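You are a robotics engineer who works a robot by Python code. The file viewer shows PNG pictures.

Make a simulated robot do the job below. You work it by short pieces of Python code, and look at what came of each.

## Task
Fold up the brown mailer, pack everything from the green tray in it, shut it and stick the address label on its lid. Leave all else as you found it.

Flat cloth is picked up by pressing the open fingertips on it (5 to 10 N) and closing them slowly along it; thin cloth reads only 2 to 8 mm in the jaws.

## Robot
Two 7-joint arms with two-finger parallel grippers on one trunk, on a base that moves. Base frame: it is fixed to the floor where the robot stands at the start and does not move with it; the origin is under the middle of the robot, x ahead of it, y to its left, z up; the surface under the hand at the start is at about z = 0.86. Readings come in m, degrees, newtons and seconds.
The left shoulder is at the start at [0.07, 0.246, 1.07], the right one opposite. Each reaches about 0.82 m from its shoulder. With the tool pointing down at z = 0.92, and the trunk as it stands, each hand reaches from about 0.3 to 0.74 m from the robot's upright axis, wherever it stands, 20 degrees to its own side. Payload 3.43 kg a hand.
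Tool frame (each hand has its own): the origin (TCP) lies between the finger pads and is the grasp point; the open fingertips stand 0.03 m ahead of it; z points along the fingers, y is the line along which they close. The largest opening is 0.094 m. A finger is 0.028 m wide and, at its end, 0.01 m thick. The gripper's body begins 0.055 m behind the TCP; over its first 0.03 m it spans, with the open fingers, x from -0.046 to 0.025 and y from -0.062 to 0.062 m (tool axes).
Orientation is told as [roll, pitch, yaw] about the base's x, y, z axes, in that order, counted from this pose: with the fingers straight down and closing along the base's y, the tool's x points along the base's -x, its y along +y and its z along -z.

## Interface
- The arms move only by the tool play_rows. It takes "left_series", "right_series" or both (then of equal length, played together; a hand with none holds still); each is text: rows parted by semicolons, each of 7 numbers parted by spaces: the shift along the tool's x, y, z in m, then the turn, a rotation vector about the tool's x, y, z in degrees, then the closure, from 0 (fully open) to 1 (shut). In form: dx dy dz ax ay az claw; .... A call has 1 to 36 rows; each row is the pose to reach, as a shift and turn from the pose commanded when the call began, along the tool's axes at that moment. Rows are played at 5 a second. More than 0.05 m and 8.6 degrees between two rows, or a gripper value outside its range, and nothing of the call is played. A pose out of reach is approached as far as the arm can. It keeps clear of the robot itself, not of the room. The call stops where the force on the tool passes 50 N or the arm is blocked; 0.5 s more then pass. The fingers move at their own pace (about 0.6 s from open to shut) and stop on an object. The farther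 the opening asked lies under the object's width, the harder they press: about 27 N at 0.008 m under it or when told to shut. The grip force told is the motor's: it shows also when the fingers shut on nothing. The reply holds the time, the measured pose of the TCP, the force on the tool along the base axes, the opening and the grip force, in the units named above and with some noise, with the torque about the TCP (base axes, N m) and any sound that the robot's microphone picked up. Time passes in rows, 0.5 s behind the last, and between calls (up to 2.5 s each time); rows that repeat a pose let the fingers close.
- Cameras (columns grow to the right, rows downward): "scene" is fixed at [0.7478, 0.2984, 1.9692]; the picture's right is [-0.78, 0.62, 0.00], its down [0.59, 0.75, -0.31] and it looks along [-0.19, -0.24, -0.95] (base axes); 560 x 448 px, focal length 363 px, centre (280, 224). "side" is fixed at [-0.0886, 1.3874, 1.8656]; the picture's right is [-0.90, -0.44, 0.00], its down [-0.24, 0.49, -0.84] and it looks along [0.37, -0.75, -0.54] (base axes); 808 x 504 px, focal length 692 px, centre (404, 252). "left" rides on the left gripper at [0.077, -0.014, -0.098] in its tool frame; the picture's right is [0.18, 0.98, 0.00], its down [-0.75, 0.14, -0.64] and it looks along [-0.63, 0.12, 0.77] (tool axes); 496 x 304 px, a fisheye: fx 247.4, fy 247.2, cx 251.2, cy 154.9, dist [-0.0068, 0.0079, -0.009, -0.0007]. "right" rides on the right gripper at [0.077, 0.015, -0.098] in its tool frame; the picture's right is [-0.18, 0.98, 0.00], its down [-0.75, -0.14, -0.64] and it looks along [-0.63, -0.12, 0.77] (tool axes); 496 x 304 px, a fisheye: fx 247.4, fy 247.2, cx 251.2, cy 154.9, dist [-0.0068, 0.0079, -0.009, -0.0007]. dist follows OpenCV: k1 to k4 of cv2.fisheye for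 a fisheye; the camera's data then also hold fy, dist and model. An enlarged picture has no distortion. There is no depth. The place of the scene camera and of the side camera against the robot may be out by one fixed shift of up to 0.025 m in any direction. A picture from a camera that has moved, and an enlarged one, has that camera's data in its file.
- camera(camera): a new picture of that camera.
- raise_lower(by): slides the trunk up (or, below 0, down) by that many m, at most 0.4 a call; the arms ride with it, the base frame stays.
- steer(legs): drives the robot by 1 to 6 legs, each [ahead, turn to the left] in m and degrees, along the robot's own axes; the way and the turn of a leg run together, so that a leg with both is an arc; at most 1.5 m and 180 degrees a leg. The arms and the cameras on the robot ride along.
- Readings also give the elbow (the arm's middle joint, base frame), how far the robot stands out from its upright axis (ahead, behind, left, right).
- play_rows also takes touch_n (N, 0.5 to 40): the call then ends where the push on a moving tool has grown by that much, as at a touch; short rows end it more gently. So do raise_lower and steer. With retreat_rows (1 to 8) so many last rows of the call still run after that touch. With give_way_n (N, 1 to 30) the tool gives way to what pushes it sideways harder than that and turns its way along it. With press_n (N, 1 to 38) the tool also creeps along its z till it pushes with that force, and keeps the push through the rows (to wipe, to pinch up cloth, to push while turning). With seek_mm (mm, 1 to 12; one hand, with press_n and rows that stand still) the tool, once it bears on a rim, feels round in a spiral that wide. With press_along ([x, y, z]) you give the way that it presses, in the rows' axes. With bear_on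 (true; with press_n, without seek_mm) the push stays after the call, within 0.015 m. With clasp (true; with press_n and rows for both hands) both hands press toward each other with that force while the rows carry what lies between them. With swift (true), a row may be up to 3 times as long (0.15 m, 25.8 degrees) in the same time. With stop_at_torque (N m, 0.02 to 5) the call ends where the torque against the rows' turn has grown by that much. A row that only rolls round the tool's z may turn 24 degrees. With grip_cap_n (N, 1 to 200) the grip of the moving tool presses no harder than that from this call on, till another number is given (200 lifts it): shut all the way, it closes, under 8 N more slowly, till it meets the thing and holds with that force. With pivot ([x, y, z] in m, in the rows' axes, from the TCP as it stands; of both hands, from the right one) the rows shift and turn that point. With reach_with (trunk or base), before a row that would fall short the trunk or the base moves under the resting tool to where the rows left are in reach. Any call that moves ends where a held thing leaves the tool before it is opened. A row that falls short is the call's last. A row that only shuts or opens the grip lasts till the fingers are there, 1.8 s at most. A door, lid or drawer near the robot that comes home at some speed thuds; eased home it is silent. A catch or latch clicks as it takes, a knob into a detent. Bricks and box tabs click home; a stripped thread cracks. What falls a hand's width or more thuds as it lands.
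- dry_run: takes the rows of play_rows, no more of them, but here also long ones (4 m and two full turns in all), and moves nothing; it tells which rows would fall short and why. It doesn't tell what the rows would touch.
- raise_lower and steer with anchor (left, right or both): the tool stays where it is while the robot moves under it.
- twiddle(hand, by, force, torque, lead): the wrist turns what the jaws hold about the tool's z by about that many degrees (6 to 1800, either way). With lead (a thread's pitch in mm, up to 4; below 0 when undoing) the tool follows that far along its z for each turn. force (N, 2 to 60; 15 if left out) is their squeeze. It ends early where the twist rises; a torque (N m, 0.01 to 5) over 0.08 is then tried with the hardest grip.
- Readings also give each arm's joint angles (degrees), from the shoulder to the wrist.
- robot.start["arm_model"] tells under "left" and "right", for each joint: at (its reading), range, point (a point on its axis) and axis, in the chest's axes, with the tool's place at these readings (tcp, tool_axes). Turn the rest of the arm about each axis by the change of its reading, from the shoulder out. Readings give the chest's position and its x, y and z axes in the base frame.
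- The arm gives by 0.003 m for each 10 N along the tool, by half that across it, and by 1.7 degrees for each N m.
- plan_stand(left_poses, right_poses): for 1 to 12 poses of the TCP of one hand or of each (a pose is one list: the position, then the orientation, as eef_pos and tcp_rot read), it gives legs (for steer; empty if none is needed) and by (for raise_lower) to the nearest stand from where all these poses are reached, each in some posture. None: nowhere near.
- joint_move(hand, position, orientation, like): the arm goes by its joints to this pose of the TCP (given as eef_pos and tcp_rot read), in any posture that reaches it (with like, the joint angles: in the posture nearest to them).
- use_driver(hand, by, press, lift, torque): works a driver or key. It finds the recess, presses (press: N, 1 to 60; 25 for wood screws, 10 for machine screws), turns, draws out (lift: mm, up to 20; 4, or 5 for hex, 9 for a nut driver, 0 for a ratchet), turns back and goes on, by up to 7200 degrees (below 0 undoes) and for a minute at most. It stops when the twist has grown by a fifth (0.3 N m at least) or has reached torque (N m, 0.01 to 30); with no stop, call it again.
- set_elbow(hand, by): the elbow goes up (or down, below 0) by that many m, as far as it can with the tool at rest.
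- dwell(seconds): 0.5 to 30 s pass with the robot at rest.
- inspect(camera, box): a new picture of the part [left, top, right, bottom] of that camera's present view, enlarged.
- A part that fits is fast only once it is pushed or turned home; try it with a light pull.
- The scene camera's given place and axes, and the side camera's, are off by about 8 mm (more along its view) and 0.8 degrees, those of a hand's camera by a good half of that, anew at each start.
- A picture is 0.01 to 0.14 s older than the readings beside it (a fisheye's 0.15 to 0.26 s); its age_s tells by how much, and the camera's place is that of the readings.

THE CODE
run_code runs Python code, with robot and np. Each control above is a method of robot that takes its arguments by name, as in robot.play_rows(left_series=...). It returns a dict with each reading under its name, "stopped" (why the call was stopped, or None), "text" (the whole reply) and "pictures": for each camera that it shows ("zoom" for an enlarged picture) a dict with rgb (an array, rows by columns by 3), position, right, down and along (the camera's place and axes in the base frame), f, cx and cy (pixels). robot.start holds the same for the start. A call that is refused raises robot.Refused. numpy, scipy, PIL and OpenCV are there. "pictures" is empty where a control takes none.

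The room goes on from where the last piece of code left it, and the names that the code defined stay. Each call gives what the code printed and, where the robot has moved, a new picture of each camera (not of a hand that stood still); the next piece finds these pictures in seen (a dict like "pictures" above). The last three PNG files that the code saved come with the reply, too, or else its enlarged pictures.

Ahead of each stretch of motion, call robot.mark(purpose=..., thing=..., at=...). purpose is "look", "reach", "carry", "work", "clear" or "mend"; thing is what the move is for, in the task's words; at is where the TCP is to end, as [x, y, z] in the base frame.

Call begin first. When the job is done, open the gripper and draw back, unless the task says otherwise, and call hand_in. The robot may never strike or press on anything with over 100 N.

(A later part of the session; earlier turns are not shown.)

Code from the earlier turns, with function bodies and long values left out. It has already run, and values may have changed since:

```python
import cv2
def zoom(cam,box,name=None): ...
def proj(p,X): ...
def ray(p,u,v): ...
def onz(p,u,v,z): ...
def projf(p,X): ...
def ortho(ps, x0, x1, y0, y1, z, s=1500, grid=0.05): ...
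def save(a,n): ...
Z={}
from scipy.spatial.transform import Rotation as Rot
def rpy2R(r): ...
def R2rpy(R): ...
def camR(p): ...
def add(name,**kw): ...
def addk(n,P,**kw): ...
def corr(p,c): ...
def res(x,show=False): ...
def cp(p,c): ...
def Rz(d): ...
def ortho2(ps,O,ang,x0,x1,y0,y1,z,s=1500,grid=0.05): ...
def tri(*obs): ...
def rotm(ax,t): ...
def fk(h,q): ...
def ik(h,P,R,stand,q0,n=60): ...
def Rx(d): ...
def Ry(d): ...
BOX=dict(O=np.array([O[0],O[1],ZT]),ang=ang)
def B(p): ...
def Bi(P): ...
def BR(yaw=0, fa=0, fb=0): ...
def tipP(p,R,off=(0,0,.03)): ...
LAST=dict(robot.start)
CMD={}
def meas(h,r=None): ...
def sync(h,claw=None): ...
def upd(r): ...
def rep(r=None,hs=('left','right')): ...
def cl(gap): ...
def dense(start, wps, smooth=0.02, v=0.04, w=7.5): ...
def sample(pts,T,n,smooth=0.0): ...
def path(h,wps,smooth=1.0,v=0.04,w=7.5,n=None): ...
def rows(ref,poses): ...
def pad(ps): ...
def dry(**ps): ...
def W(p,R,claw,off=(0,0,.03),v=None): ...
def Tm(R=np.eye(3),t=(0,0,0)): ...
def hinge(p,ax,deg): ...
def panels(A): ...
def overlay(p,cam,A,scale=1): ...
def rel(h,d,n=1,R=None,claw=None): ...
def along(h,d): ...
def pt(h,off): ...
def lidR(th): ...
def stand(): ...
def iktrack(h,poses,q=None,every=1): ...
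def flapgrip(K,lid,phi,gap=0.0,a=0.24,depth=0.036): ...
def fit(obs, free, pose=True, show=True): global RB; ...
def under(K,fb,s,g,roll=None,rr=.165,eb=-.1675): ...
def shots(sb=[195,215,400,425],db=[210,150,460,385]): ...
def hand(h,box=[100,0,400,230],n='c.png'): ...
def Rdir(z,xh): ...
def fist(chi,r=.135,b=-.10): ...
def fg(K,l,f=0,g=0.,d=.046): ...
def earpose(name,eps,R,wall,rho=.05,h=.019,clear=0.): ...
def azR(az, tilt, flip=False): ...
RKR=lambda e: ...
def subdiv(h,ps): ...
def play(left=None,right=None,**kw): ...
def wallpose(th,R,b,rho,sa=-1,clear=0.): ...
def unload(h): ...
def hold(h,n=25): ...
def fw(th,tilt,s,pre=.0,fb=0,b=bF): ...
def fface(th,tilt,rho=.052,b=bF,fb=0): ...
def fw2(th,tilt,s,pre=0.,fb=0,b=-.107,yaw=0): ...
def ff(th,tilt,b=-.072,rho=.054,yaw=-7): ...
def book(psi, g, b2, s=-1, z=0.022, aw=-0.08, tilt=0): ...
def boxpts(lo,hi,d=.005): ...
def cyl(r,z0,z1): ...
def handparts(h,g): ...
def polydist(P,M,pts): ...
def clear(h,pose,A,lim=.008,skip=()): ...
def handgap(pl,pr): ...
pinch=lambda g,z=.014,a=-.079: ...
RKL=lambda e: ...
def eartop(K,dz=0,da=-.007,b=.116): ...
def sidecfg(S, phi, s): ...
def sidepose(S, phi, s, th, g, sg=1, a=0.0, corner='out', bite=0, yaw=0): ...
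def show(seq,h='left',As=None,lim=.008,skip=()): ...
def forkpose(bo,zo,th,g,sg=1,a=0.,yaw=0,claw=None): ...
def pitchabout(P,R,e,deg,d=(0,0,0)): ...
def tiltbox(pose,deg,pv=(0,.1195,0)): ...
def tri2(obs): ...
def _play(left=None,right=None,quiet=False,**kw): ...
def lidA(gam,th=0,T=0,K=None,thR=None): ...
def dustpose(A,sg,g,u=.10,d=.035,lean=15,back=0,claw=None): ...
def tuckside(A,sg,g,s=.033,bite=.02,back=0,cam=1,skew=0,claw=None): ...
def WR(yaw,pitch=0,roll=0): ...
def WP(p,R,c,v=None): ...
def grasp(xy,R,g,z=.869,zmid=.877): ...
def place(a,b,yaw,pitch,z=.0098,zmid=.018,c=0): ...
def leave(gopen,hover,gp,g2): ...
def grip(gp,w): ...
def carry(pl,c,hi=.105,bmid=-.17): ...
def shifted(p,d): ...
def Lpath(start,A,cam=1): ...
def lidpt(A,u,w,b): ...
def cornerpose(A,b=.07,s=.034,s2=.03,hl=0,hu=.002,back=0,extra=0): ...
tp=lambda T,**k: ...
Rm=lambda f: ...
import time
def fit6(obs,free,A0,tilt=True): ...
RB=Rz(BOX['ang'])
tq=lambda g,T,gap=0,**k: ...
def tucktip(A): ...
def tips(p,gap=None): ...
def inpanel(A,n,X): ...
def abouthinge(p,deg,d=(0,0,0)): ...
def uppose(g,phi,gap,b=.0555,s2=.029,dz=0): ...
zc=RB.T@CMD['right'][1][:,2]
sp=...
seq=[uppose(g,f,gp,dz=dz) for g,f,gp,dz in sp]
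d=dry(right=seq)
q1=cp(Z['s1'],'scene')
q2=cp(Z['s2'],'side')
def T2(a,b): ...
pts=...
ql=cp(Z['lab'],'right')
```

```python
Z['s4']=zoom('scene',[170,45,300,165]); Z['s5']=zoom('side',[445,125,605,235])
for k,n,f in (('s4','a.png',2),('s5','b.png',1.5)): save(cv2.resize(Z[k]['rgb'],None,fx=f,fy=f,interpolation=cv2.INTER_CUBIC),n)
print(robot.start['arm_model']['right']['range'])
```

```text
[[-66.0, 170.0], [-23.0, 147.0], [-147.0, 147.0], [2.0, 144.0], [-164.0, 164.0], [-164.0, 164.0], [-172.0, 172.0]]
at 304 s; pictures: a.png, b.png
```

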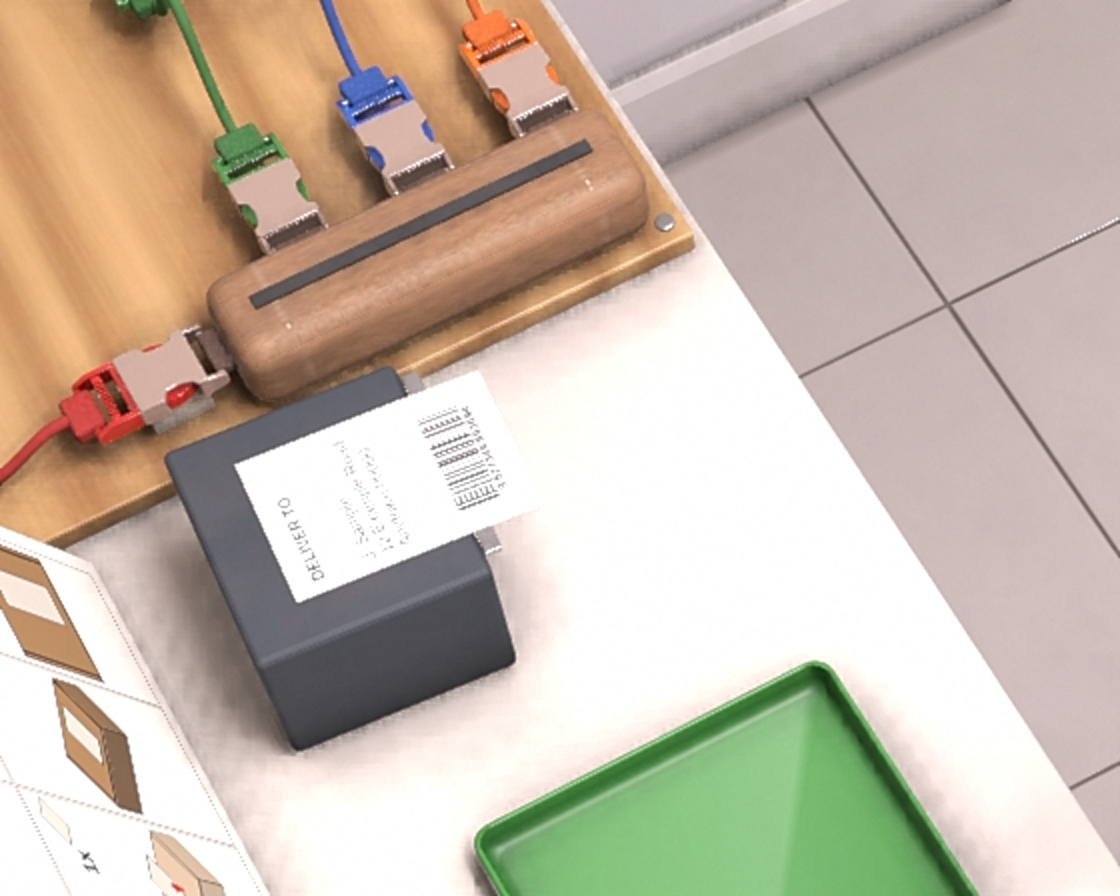

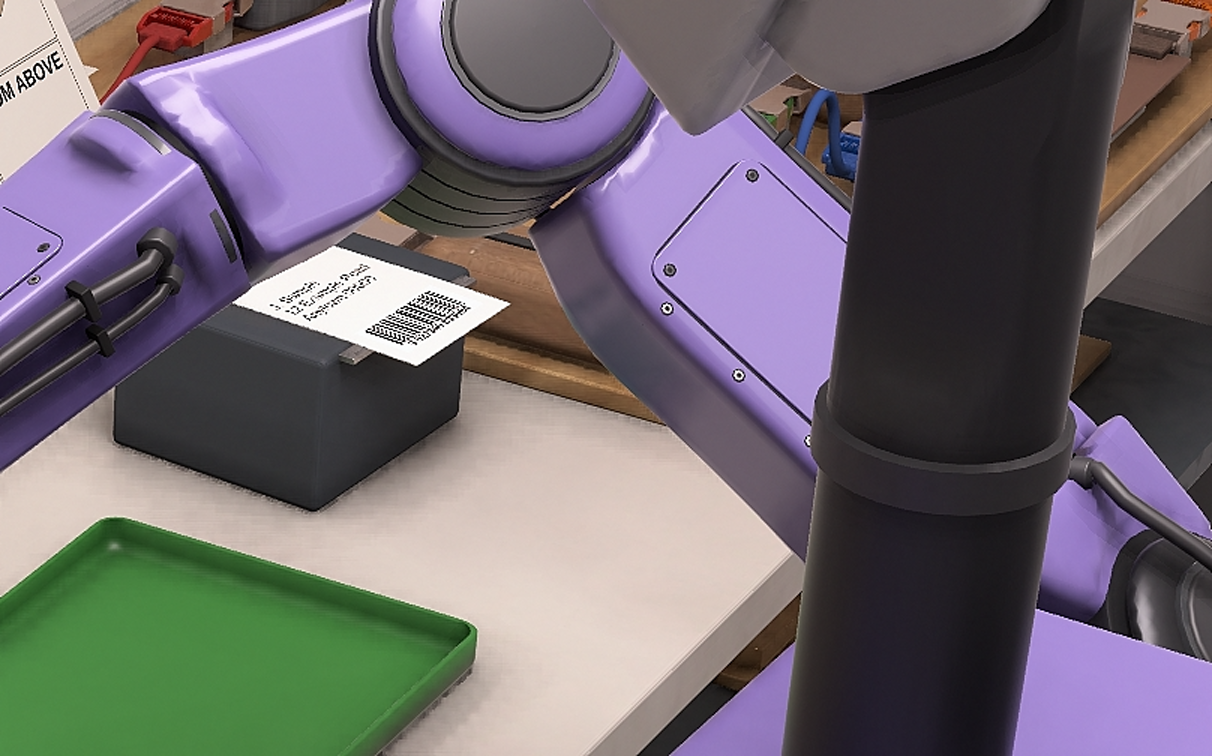

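```python
q4=cp(Z['s4'],'scene'); f=lambda u,v,z:onz(q4,u/2,v/2,z).round(4)
print('board edge',f(693,248,.86),f(430,368,.86),'block foot',f(640,232,.875),f(275,400,.875),'slot if .915',f(590,148,.915),f(252,300,.915),'.93',f(590,148,.93),f(252,300,.93))
print('tray',f(820,660,.88),f(478,835,.88),'table edge',f(700,230,.86),f(1060,790,.86))
LA=-13.0; ul=Rz(LA)@[1,0,0]; vl=Rz(LA)@[0,1,0]; E=np.array([.4645,-.4085,.9335])
def horiz(yaw,pitch=0):
    f=np.radians(pitch); z=np.array([np.cos(f),0,-np.sin(f)]); x=np.array([0,-1.,0]); return Rz(yaw)@np.stack([x,np.cross(z,x),z],1)
Rh=horiz(LA,0)
G=WP(E+ul*.017,Rh,cl(.03))
for n,pts in handparts('right',.03).items():
    X=G[0]+pts@Rh.T; print(n,X.min(0).round(3),X.max(0).round(3))
p0=CMD['right']
pre=WP(E-ul*.03+[0,0,.002],Rh,cl(.03))
Rto=path('right',[(p0[0]+[-.004,0,.02],p0[1],p0[2],.012),(p0[0]+[-.02,-.03,.07],p0[1],p0[2],.03),WP((.47,-.10,1.02),horiz(-25,45),cl(.045)),WP((.43,-.33,.985),horiz(-18,12),cl(.034)),WP(E-ul*.04+[0,0,.012],horiz(LA,2),cl(.03),v=.03),pre+(.012,)],v=.045)
print(len(Rto))
for p in Rto: print((p[0]+p[1]@[0,0,.03]).round(3), round(min((p[0]+v@p[1].T)[:,2].min() for v in handparts('right',.094*(1-p[2])).values()),3))
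iktrack('right',Rto+[G],every=2); dry(right=Rto+[G])
```

```text
board edge [ 0.3123 -0.4915  0.86  ] [ 0.4508 -0.5142  0.86  ] block foot [ 0.3329 -0.5038  0.875 ] [ 0.5221 -0.5338  0.875 ] slot if .915 [ 0.3396 -0.5266  0.915 ] [ 0.5095 -0.5544  0.915 ] .93 [ 0.3457 -0.5147  0.93  ] [ 0.5132 -0.5421  0.93  ]
tray [ 0.4071 -0.2629  0.88  ] [ 0.5777 -0.2862  0.88  ] table edge [ 0.3035 -0.4978  0.86  ] [ 0.356  -0.1539  0.86  ]
tip+ [ 0.454 -0.426  0.908] [ 0.484 -0.393  0.918]
tip- [ 0.454 -0.426  0.948] [ 0.484 -0.393  0.958]
fin+ [ 0.395 -0.42   0.902] [ 0.459 -0.38   0.918]
fin- [ 0.395 -0.42   0.948] [ 0.459 -0.38   0.964]
body [ 0.338 -0.418  0.874] [ 0.409 -0.336  0.994]
wrist [ 0.205 -0.428  0.876] [ 0.354 -0.295  0.992]
cam [ 0.309 -0.485  0.902] [ 0.35  -0.414  0.934]
21
[0.562 0.276 0.932] 0.923
[0.557 0.27  0.949] 0.94
[0.55  0.256 0.971] 0.961
[0.541 0.229 0.987] 0.977
[0.532 0.19  0.994] 0.982
[0.523 0.146 0.998] 0.983
[0.514 0.102 1.002] 0.985
[0.504 0.057 1.006] 0.987
[0.495 0.013 1.009] 0.989
[ 0.485 -0.031  1.013] 0.992
[ 0.476 -0.075  1.017] 0.994
[ 0.467 -0.119  1.016] 0.992
[ 0.46  -0.163  1.01 ] 0.985
[ 0.453 -0.206  1.003] 0.977
[ 0.445 -0.248  0.997] 0.97
[ 0.437 -0.291  0.991] 0.959
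[ 0.432 -0.328  0.982] 0.941
[ 0.428 -0.357  0.97 ] 0.923
[ 0.427 -0.38   0.956] 0.903
[ 0.429 -0.396  0.945] 0.887
[ 0.435 -0.402  0.936] 0.876
0 [133  -2  59  89 -36 -74   7] err 0.0000 elbow [-0.26 -0.24  0.39] wrist [-0.13  0.05  0.29]
2 [137   3  61  93 -33 -78   7] err 0.0000 elbow [-0.27 -0.26  0.41] wrist [-0.14  0.03  0.32]
4 [145  14  58 106 -37 -76   9] err 0.0000 elbow [-0.3  -0.32  0.44] wrist [-0.16 -0.03  0.34]
6 [154  28  50 122 -49 -73  12] err 0.0000 elbow [-0.35 -0.39  0.44] wrist [-0.19 -0.11  0.34]
8 [165  43  39 134 -62 -74  15] err 0.0001 elbow [-0.4  -0.46  0.42] wrist [-0.22 -0.19  0.33]
10 [170  72  33 142 -76 -92  15] err 0.0000 elbow [-0.43 -0.55  0.31] wrist [-0.24 -0.27  0.32]
11 [ 170   92   33  144  -84 -103    7] err 0.0038 elbow [-0.45 -0.57  0.21] wrist [-0.25 -0.32  0.31]
12 [ 170  114   34  144  -94 -107   -9] err 0.0117 elbow [-0.47 -0.55  0.11] wrist [-0.26 -0.36  0.29]
13 [ 167  133   40  144 -105 -100  -32] err 0.0094 elbow [-0.5  -0.5   0.03] wrist [-0.27 -0.41  0.26]
14 [ 163  146   46  143 -111  -88  -52] err 0.0000 elbow [-0.52 -0.46 -0.01] wrist [-0.29 -0.45  0.23]
16 [ 148  147   56  130 -105  -52  -82] err 0.0001 elbow [-0.59 -0.46  0.01] wrist [-0.3  -0.54  0.17]
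18 [ 148  147   55  116  -83  -39 -115] err 0.0001 elbow [-0.59 -0.46  0.01] wrist [-0.3  -0.6   0.11]
20 [ 152  147   51  107  -68  -36 -136] err 0.0002 elbow [-0.57 -0.46 -0.  ] wrist [-0.29 -0.63  0.08]
21 [ 159  141   43  101  -71  -31 -136] err 0.0001 elbow [-0.53 -0.48  0.  ] wrist [-0.24 -0.63  0.07]
dry n 22 right hand would fall short: row 12, 13, 14, 15, 16, 17, 18, 19, 20, 21 (row 12: joint 4 at its end (1 is at the shoulder); short by 0.018 m and 2.0 degrees; another posture of the arm reaches the last pose; with reach_with the robot looks for a place from which the rows are in reach)
at 304 s; pictures: scene, side
```

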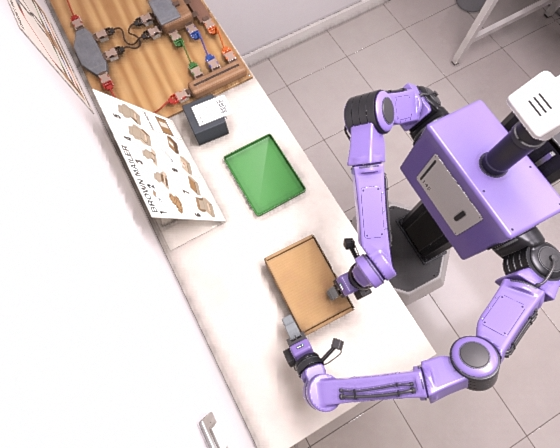

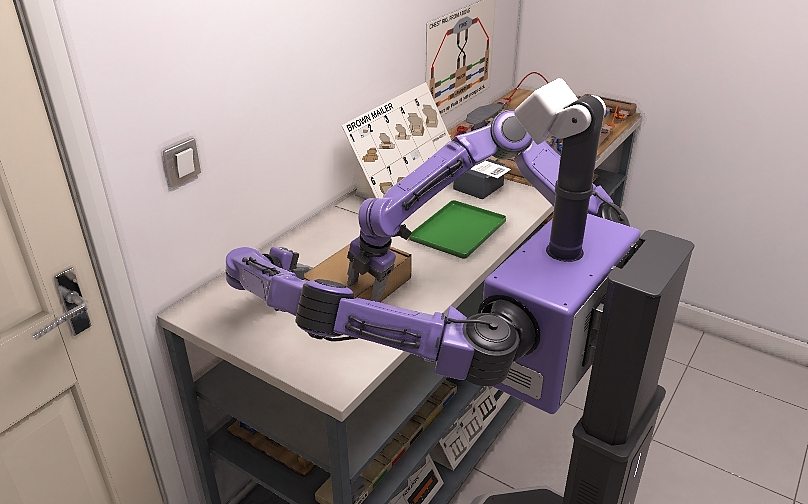

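```python
hd=Rz(stand()[2])@np.array([1.,0,0])
def emul(h,poses,d):
    ps=[(p[0]-d,p[1],p[2]) for p in poses]; return ps
def wps_to(start,h,wps,**k):
    sv=CMD[h]; CMD[h]=start; out=path(h,wps,**k); CMD[h]=sv; return out
lift=(p0[0]+[0,0,.05],p0[1],p0[2])
Rb=horiz(BOX['ang'],8)
for back in (.08,.12,.16):
    d=-hd*back
    st=(lift[0]+d,lift[1],lift[2])
    a=wps_to(st,'right',[WP((.45,-.10,1.00),horiz(-25,40),cl(.045)),WP((.43,-.33,.975),horiz(-18,10),cl(.034)),pre,G],v=.06,w=12)
    b=wps_to(G,'right',[WP(E-ul*.02+[0,0,.07],Rh,1),WP((.50,-.1,1.02),horiz(-12,0),1),W((-.045,0,.14),Rb,1),W((-.045,0,.088),Rb,1)],v=.07,w=12)
    allp=[lift]+emul('right',a+b,d); print(back,len(a),len(b))
    r=robot.dry_run(right_series=rows(CMD['right'],allp[:36])); print(r['text'][:400])
    if back==.12: iktrack('right',allp,every=2)
```

```text
0.08 13 11
right hand would fall short: row 20, 21, 22, 23, 24, 25 (row 20: joint 1, 5 at its end (1 is at the shoulder); short by 0.071 m and 0.0 degrees; another posture of the arm reaches the last pose; with reach_with the robot looks for a place from which the rows are in reach)
0.12 13 11
right hand would fall short: row 19, 20, 21, 22, 23, 24, 25 (row 19: joint 3, 7 at its end (1 is at the shoulder); short by 0.043 m and 0.0 degrees; another posture of the arm reaches the last pose; with reach_with the robot looks for a place from which the rows are in reach)
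0 [135  -2  62  86 -31 -80   6] err 0.0001 elbow [-0.27 -0.24  0.4 ] wrist [-0.13  0.06  0.32]
2 [145  14  53 107 -47 -70   9] err 0.0001 elbow [-0.3  -0.32  0.43] wrist [-0.14 -0.05  0.32]
4 [154  29  40 121 -67 -64  13] err 0.0001 elbow [-0.34 -0.4   0.43] wrist [-0.15 -0.16  0.31]
6 [162  46  25 127 -90 -62  14] err 0.0001 elbow [-0.39 -0.48  0.4 ] wrist [-0.16 -0.26  0.29]
8 [ 170   88   15  129 -118  -70   -5] err 0.0002 elbow [-0.45 -0.57  0.22] wrist [-0.17 -0.37  0.24]
10 [ 159  121   31  119 -132  -47  -47] err 0.0001 elbow [-0.5  -0.53  0.08] wrist [-0.18 -0.49  0.18]
12 [ 151  110   26   94 -125    1  -73] err 0.0001 elbow [-0.5  -0.55  0.12] wrist [-0.16 -0.6   0.1 ]
13 [ 170  102    0   83 -123   13  -74] err 0.0125 elbow [-0.46 -0.56  0.15] wrist [-0.14 -0.62  0.08]
14 [ 149  103   26   92 -121    5  -73] err 0.0001 elbow [-0.48 -0.56  0.15] wrist [-0.15 -0.61  0.12]
16 [ 170  128   23  114 -138  -27  -62] err 0.0001 elbow [-0.48 -0.51  0.04] wrist [-0.16 -0.5   0.15]
18 [ 170  112    9  130 -164  -43  -14] err 0.0269 elbow [-0.47 -0.55  0.11] wrist [-0.18 -0.38  0.17]
20 [ 148   18   17  128 -150  -79   85] err 0.0000 elbow [-0.31 -0.36  0.43] wrist [-0.16 -0.22  0.16]
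22 [ 140    2   35  115 -127  -80   77] err 0.0000 elbow [-0.28 -0.27  0.42] wrist [-0.15 -0.08  0.17]
24 [ 128  -11   39  100 -119  -83   76] err 0.0001 elbow [-0.25 -0.2   0.37] wrist [-0.14  0.    0.12]
0.16 13 11
right hand would fall short: row 13, 14, 15, 16, 17, 18, 19, 20, 21, 22, 23, 24, 25 (row 13: joint 1, 5 at its end (1 is at the shoulder); short by 0.012 m and 1.0 degrees; another posture of the arm reaches the last pose; with reach_with the robot looks for a place from which the rows are in reach)
at 304 s; pictures: scene, side
```

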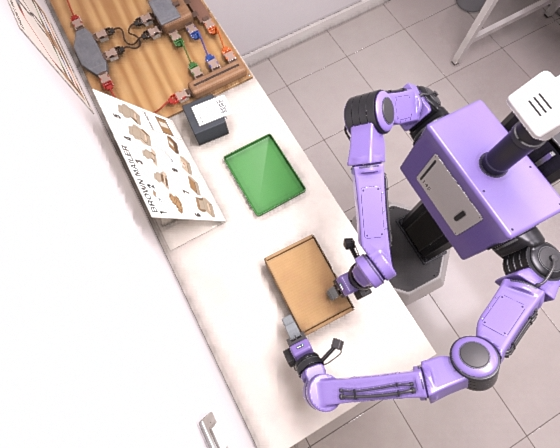

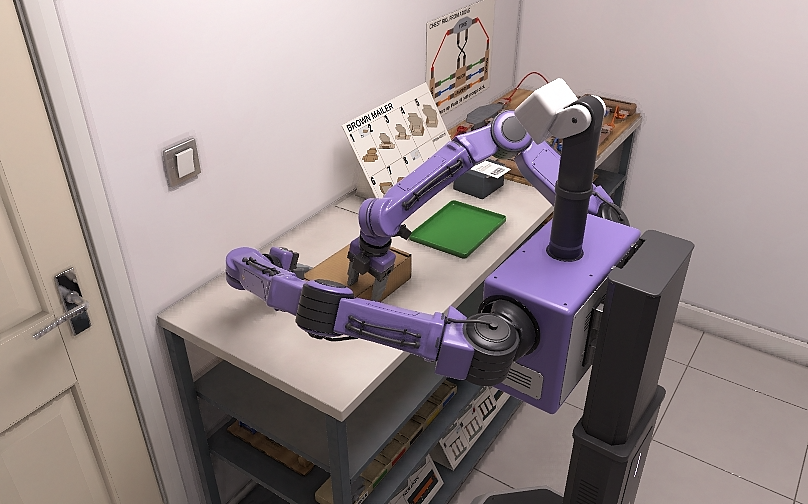

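```python
s0=stand()
def standafter(back,turn):
    h0=np.radians(s0[2]); t=np.radians(turn); L=-back
    if abs(t)<1e-6: dx,dy=L,0
    else: dx,dy=L*np.sin(t)/t, L*(1-np.cos(t))/t
    return np.array([s0[0]+dx*np.cos(h0)-dy*np.sin(h0), s0[1]+dx*np.sin(h0)+dy*np.cos(h0),0])
def ride(p,back,turn,dz):
    c1=standafter(back,turn); c0_=np.array([s0[0],s0[1],0]); Q=Rz(turn)
    return (c1+Q@(p[0]-c0_)+[0,0,dz],Q@p[1],p[2])
def unride(p,back,turn,dz):
    c1=standafter(back,turn); c0_=np.array([s0[0],s0[1],0]); Q=Rz(-turn)
    return (c0_+Q@(p[0]-[0,0,dz]-c1),Q@p[1],p[2])
t0=time.time()
for back,turn,dz in [(.04,-25,0),(.04,-25,.1),(.08,-25,0),(.08,-25,.1),(.08,0,.1),(.04,0,.18),(.08,0,.18),(0,-25,.15),(.04,-40,0),(.04,-40,.1)]:
    st=ride(lift,back,turn,dz)
    a=wps_to(st,'right',[WP((.44,-.17,1.00),horiz(-22,30),cl(.045)),WP((.43,-.34,.972),horiz(-16,8),cl(.034)),pre,G],v=.06,w=12)
    b=wps_to(G,'right',[WP(E-ul*.02+[0,0,.07],Rh,1),WP((.50,-.1,1.02),horiz(-12,0),1),W((-.045,0,.14),Rb,1),W((-.045,0,.088),Rb,1)],v=.07,w=12)
    allp=[lift]+[unride(p,back,turn,dz) for p in a+b]
    r=robot.dry_run(right_series=rows(CMD['right'],allp[:36])); print(back,turn,dz,len(a),len(b),r['text'][:170])
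print(time.time()-t0)
```

```text
0.04 -25 0 10 11 every row is in reach
0.04 -25 0.1 10 11 every row is in reach
0.08 -25 0 10 11 every row is in reach
0.08 -25 0.1 10 11 every row is in reach
0.08 0 0.1 13 11 right hand would fall short: row 10, 11, 12, 13, 14, 15, 16, 17, 18, 19, 20, 21, 22, 23, 24, 25 (row 10: joint 1, 5 at its end (1 is at the shoulder); short by 0.053 m an
0.04 0 0.18 14 11 right hand would fall short: row 10, 11, 12, 13, 14, 15, 16, 17, 18, 19, 20, 21, 22, 23, 24 (row 10: joint 1, 5 at its end (1 is at the shoulder); short by 0.036 m and 4.
0.08 0 0.18 14 11 right hand would fall short: row 15, 16, 21, 22, 23, 24, 25, 26 (row 15: joint 1, 5 at its end (1 is at the shoulder); short by 0.028 m and 1.0 degrees; another posture o
0 -25 0.15 10 11 right hand would fall short: row 8, 9, 10, 22 (row 8: joint 3, 5 at its end (1 is at the shoulder); short by 0.029 m and 4.0 degrees; another posture of the arm reaches t
0.04 -40 0 10 11 right hand would fall short: row 21, 22 (row 21: the arm would meet the robot's body; short by 0.025 m and 1.0 degrees; no clear posture reaches the last pose from here; 
0.04 -40 0.1 10 11 right hand would fall short: row 11, 21, 22 (row 11: the arm is stretched; short by 0.004 m and 0.0 degrees; no clear posture reaches the last pose from here; it does wit
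7.706374168395996
at 304 s; pictures: scene, side
```

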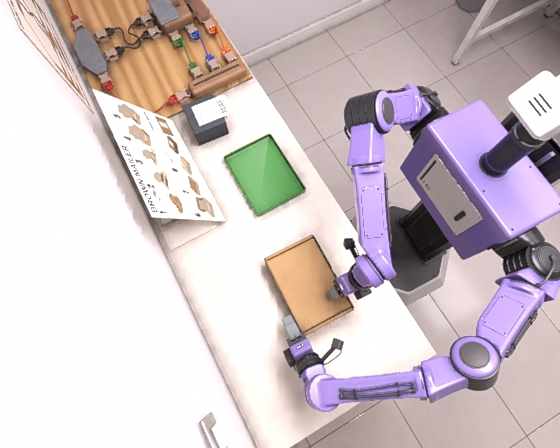

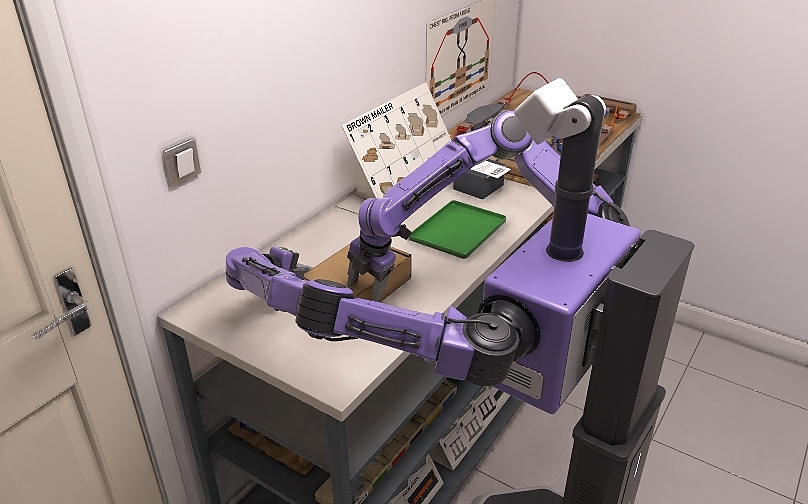

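```python
p0=CMD['right']
Rup=path('right',[(p0[0]+[0,0,.012],p0[1],p0[2],.006),(p0[0]+RB@[-.01,-.01,.06],horiz(-13,66),cl(.05),.02)])
Lh=W((.055,.085,.17),BR(0,5,-15),1)
P,R,_=CMD['left']
Lup=path('left',[(P+RB@[.012,.004,.01],R,1,.012),W((.10,.08,.11),BR(0,0,-45),1),Lh],v=.03)
show(Lup,'left',As=[lidA(0,90,90)]*len(Lup)); show(Rup,'right',As=[lidA(0,90,90)]*len(Rup)); print(handgap(Lup[-1],Rup[-1]))
d=dry(left=Lup,right=Rup)
if 'every row' in d['text']:
    robot.mark(purpose='clear',thing='lid of the brown mailer',at=list(map(float,Rup[-1][0])))
    r=play(left=Lup,right=Rup)
    shots([255,220,385,350],[280,205,425,335]); hand('right',[60,0,440,300])
```

```text
0 [0.0995 0.0601 0.0586] z [-0.01 -0.86 -0.51] g0.000 fin+/SL 8
1 [0.1022 0.066  0.0741] z [-0.01 -0.82 -0.57] g0.000 
2 [0.1006 0.0736 0.0947] z [-0.   -0.76 -0.65] g0.000 
3 [0.0949 0.079  0.1133] z [ 0.01 -0.67 -0.74] g0.000 
4 [0.0858 0.0811 0.1281] z [ 0.03 -0.58 -0.81] g0.000 
5 [0.0755 0.0822 0.1417] z [ 0.04 -0.48 -0.88] g0.000 
6 [0.0653 0.0835 0.1556] z [ 0.06 -0.37 -0.93] g0.000 
7 [0.055 0.085 0.17 ] z [ 0.08 -0.26 -0.96] g0.000 
0 [-0.0762  0.0555  0.0655] z [ 0.24  0.   -0.97] g0.060 tip-/lid 1
1 [-0.0766  0.0547  0.0737] z [ 0.26 -0.   -0.97] g0.060 
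2 [-0.0776  0.0524  0.0866] z [ 0.29 -0.   -0.96] g0.057 
3 [-0.0794  0.0489  0.1039] z [ 0.35 -0.01 -0.94] g0.054 
4 [-0.0812  0.0451  0.1218] z [ 0.41 -0.01 -0.91] g0.050 
0.03699685196541173
dry n 8 every row is in reach
t 306.2 stopped None
  left tcp [0.6963 0.288  1.0596] tip(box) [0.0538 0.0848 0.1707] F(box) [ 0.6 -0.2 -0.2] gap 0.0 grip 21.3 q [136  15  38  67   1 -85  48]
  right tcp [0.5461 0.2715 1.0092] tip(box) [-0.0807  0.047   0.1218] F(box) [0.3 0.3 0.5] gap 0.0504 grip 0.0 q [143  -1  60  96 -41 -72  14]
  > left joints allow a turn about the tool's z of: [280.0, -150.0]
  > right joints allow a turn about the tool's z of: [110.0, -210.0]
  > stops so far: 1, the hardest at 51 N
at 306 s; pictures: scene, right, left, side, a.png, b.png, c.png
```

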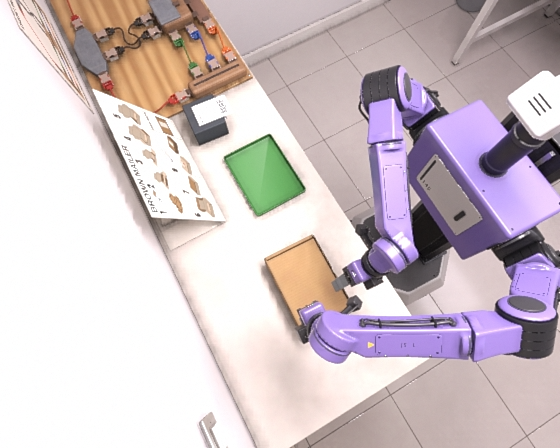

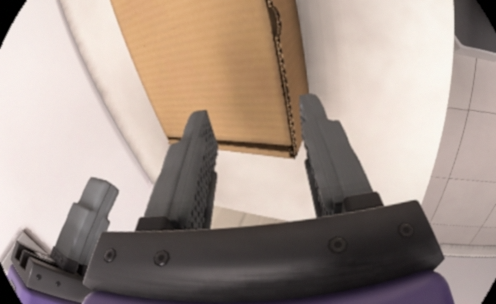

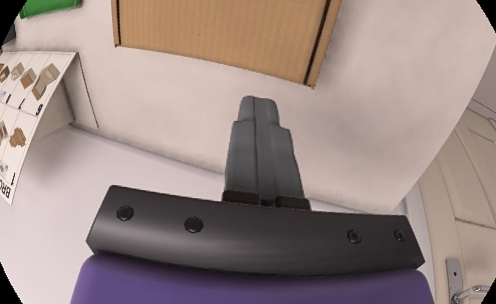

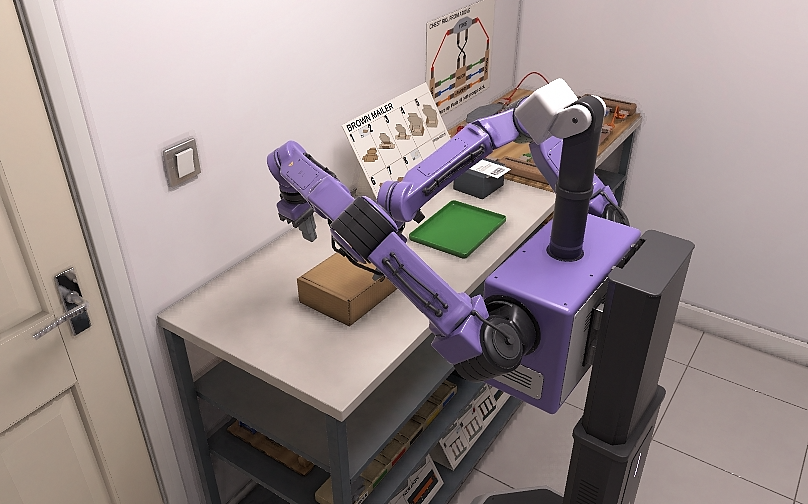

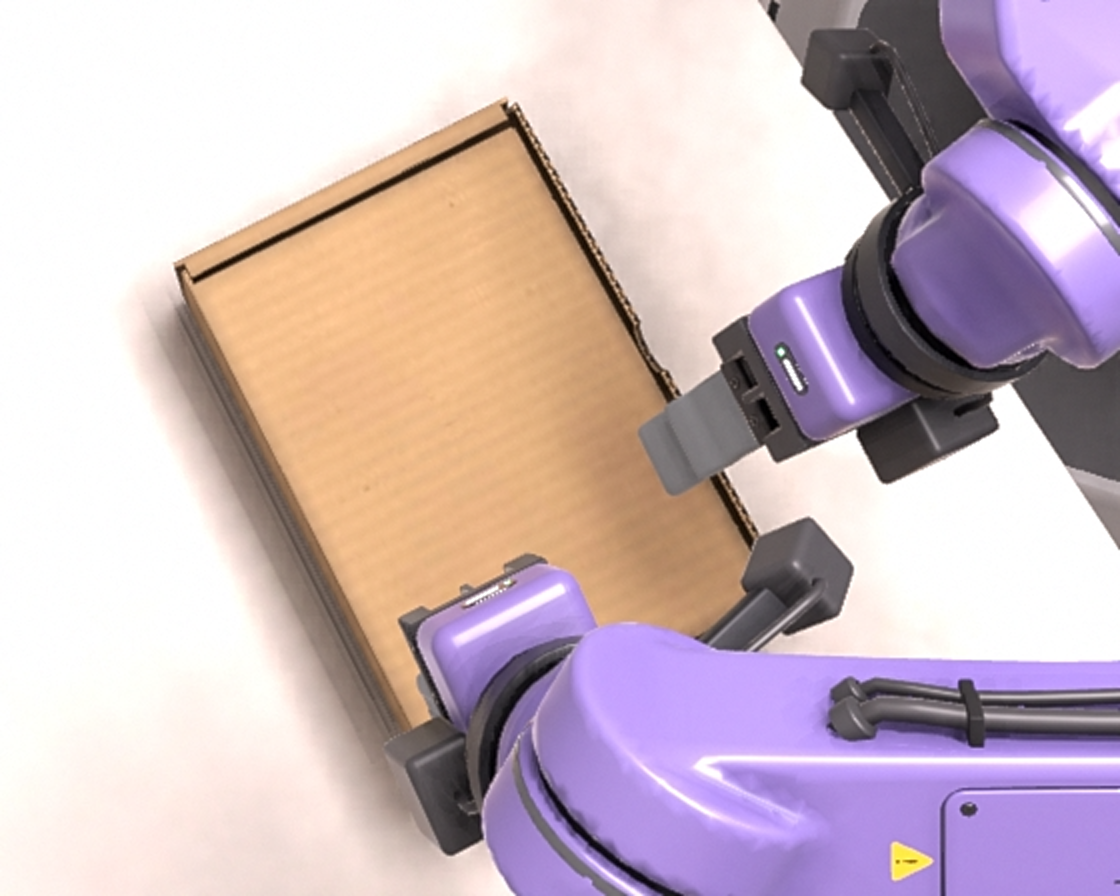

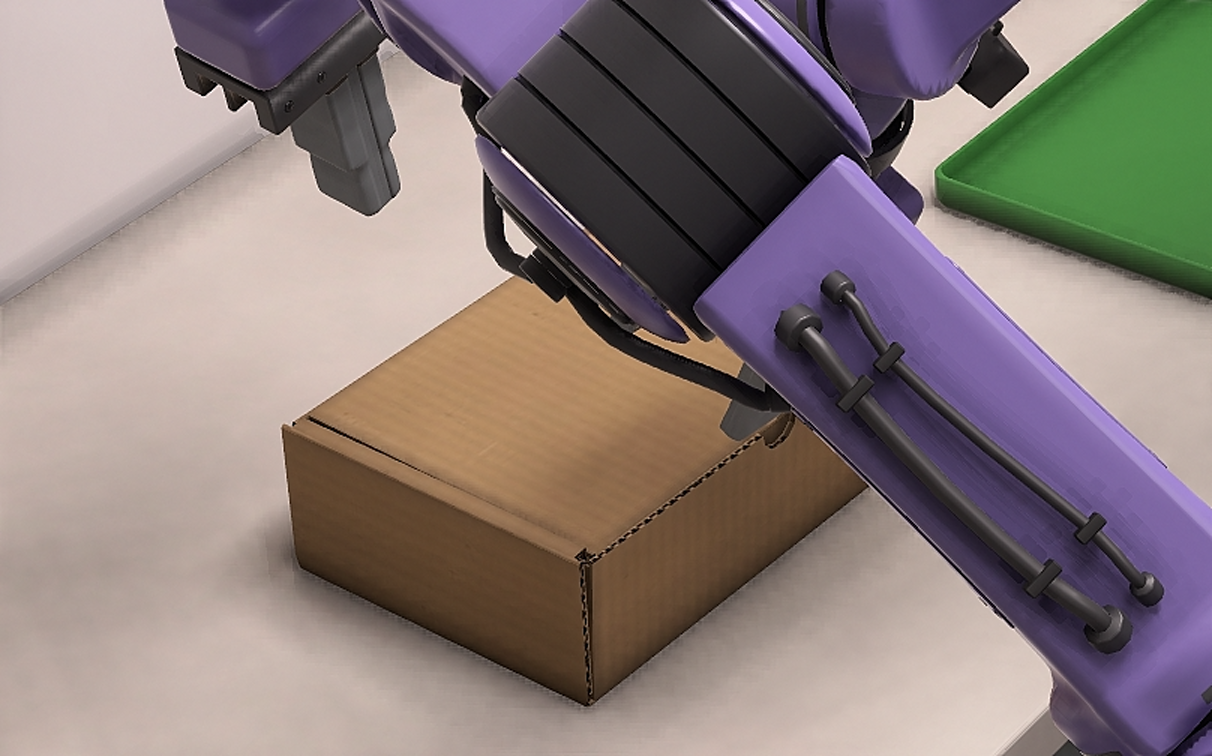

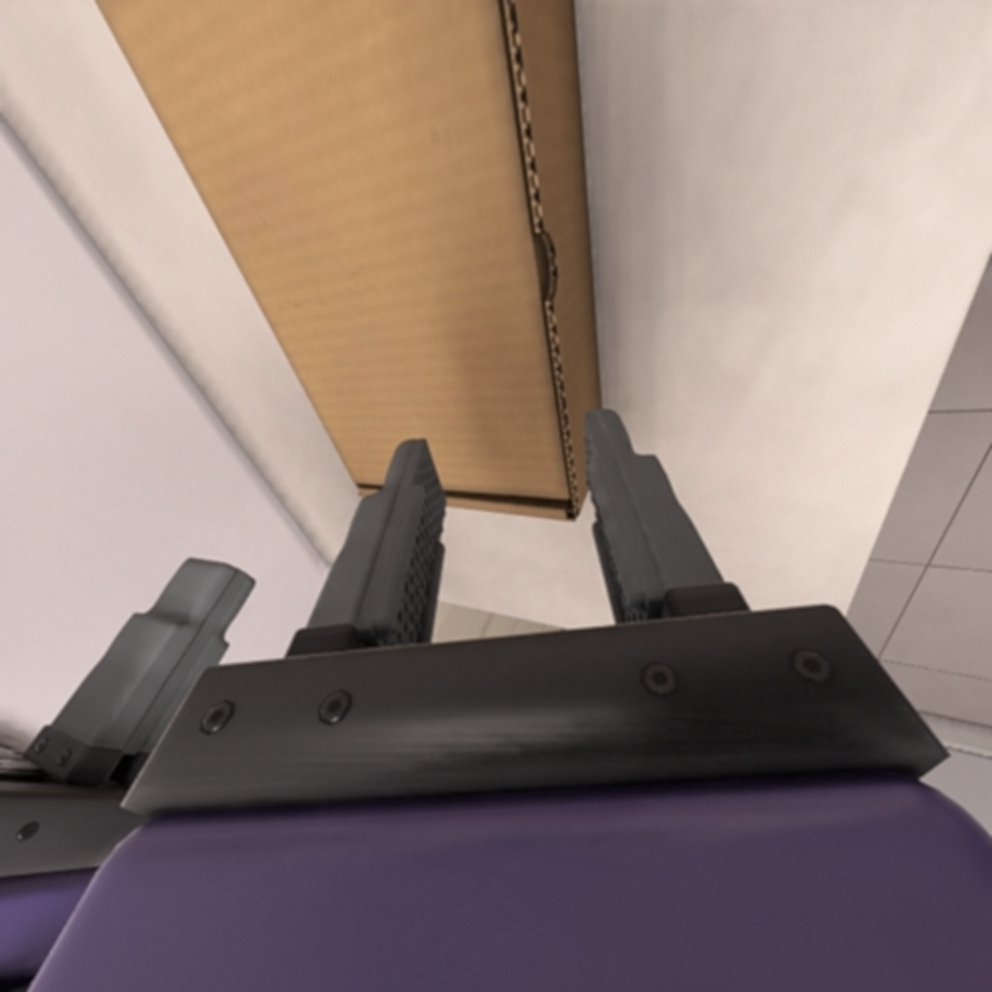

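```python
print([l for l in LAST['text'].split('\n') if 'stands' in l])
robot.mark(purpose='reach',thing='address label',at=list(map(float,G[0])))
r=upd(robot.steer(legs=[[-0.07,-25]],anchor='left')); rep(r); print(stand())
sync('left'); sync('right')
pre=WP(E-ul*.028+[0,0,.001],Rh,cl(.03))
Rto=path('right',[WP((.44,-.17,1.00),horiz(-22,30),cl(.042)),WP((.43,-.34,.972),horiz(-16,8),cl(.03)),WP(E-ul*.04+[0,0,.008],horiz(LA,2),cl(.03),v=.028),pre+(.01,)],v=.045)
for p in Rto: print((p[0]+p[1]@[0,0,.03]).round(3), round(min((p[0]+v@p[1].T)[:,2].min() for v in handparts('right',.094*(1-p[2])).values()),3))
iktrack('right',Rto+[G],every=2); d=dry(right=Rto+[G])
```

```text
['stands out: [0.65, 0.272, 0.379, 0.311]']
t 310.5 stopped None
  left tcp [0.698  0.2931 1.0582] tip(box) [0.0544 0.0901 0.1693] F(box) [-0.3  0.3  0.2] gap 0.0 grip 21.5 q [152  40  18  78  -8 -86  51]
  right tcp [0.4348 0.1039 1.0073] tip(box) [-0.1587 -0.1441  0.1199] F(box) [ 0.2 -0.1 -1.3] gap 0.0504 grip 0.0 q [142  -1  60  96 -41 -73  14]
  > stops so far: 1, the hardest at 51 N
(0.0136, 0.3101, np.float64(-34.82162607560704), 1.0715)
[0.444 0.051 0.983] 0.965
[0.444 0.007 0.986] 0.966
[ 0.443 -0.038  0.989] 0.966
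[ 0.442 -0.082  0.992] 0.968
[ 0.441 -0.126  0.996] 0.97
[ 0.44  -0.17   0.997] 0.97
[ 0.438 -0.213  0.993] 0.966
[ 0.435 -0.255  0.986] 0.957
[ 0.433 -0.298  0.979] 0.94
[ 0.43  -0.335  0.97 ] 0.924
[ 0.428 -0.364  0.96 ] 0.908
[ 0.427 -0.385  0.949] 0.894
[ 0.43  -0.398  0.94 ] 0.882
[ 0.437 -0.402  0.934] 0.874
0 [144   5  56 103 -52 -66  13] err 0.0001 elbow [-0.49 -0.35  0.44] wrist [-0.25 -0.15  0.31]
2 [147  17  47 114 -77 -53  12] err 0.0001 elbow [-0.53 -0.4   0.44] wrist [-0.27 -0.23  0.29]
4 [ 146   31   38  118 -108  -43   15] err 0.0000 elbow [-0.56 -0.46  0.41] wrist [-0.29 -0.32  0.27]
6 [ 138   48   36  116 -140  -35   16] err 0.0000 elbow [-0.6  -0.52  0.35] wrist [-0.3  -0.42  0.22]
8 [ 105   66   65  105 -164  -23    3] err 0.0002 elbow [-0.63 -0.56  0.24] wrist [-0.31 -0.51  0.17]
10 [  61   65  113   91 -164   -5  -25] err 0.0001 elbow [-0.64 -0.56  0.15] wrist [-0.3  -0.58  0.12]
12 [  55   60  118   79 -164    9  -37] err 0.0001 elbow [-0.62 -0.55  0.13] wrist [-0.3  -0.62  0.09]
14 [  63   49  112   63 -164   15  -40] err 0.0000 elbow [-0.56 -0.53  0.12] wrist [-0.24 -0.63  0.07]
dry n 15 every row is in reach
at 310 s; pictures: scene, right, left, side
```

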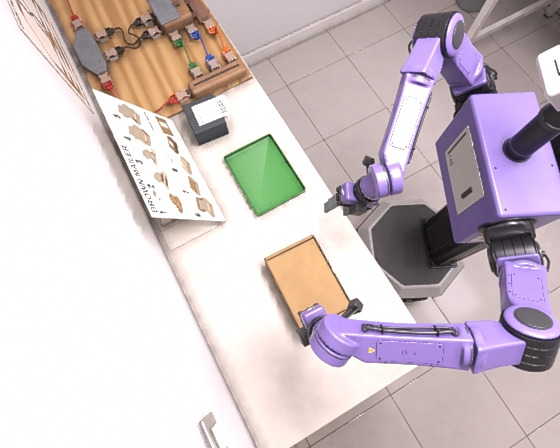

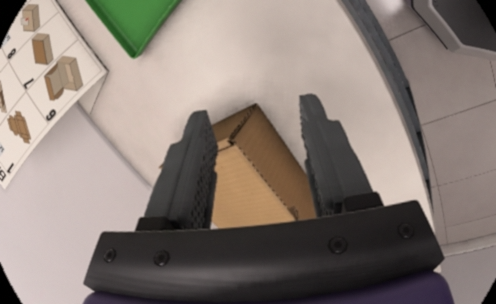

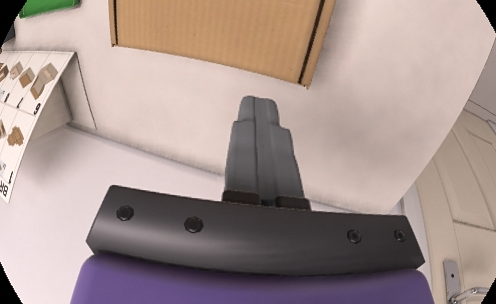

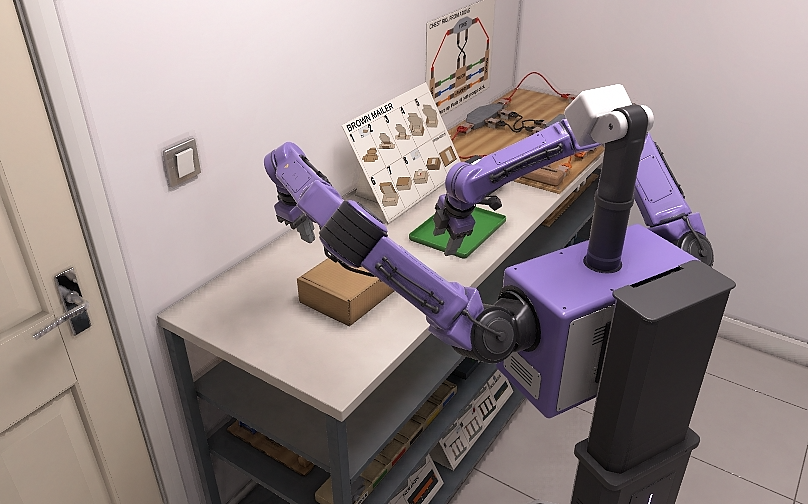

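```python
robot.mark(purpose='reach',thing='address label',at=list(map(float,G[0])))
r=play(right=Rto[:12]); print(meas('right')[0]-CMD['right'][0], np.degrees(Rot.from_matrix(meas('right')[1].T@CMD['right'][1]).as_rotvec()), r['right_elbow'] if 'right_elbow' in r else [k for k in r if 'elbow' in k])
shots([170,45,340,200],[430,120,610,250]); hand('right',[100,0,400,230])
```

```text
t 313.6 stopped None
  right tcp [ 0.4004 -0.3786  0.9517] tip(box) [-0.0801 -0.6201  0.0899] F(box) [-0.  -0.8 -0.4] gap 0.03 grip 0.1 q [  57   63  116   84 -165    4  -31]
  > right joints allow a turn about the tool's z of: [260.0, -140.0]
  > stops so far: 1, the hardest at 51 N
[ 0.0021 -0.0006  0.0014] [0.0563 0.02   0.2314] [-0.0931, -0.215, 0.9998]
at 314 s; pictures: scene, right, side, a.png, b.png, c.png
```

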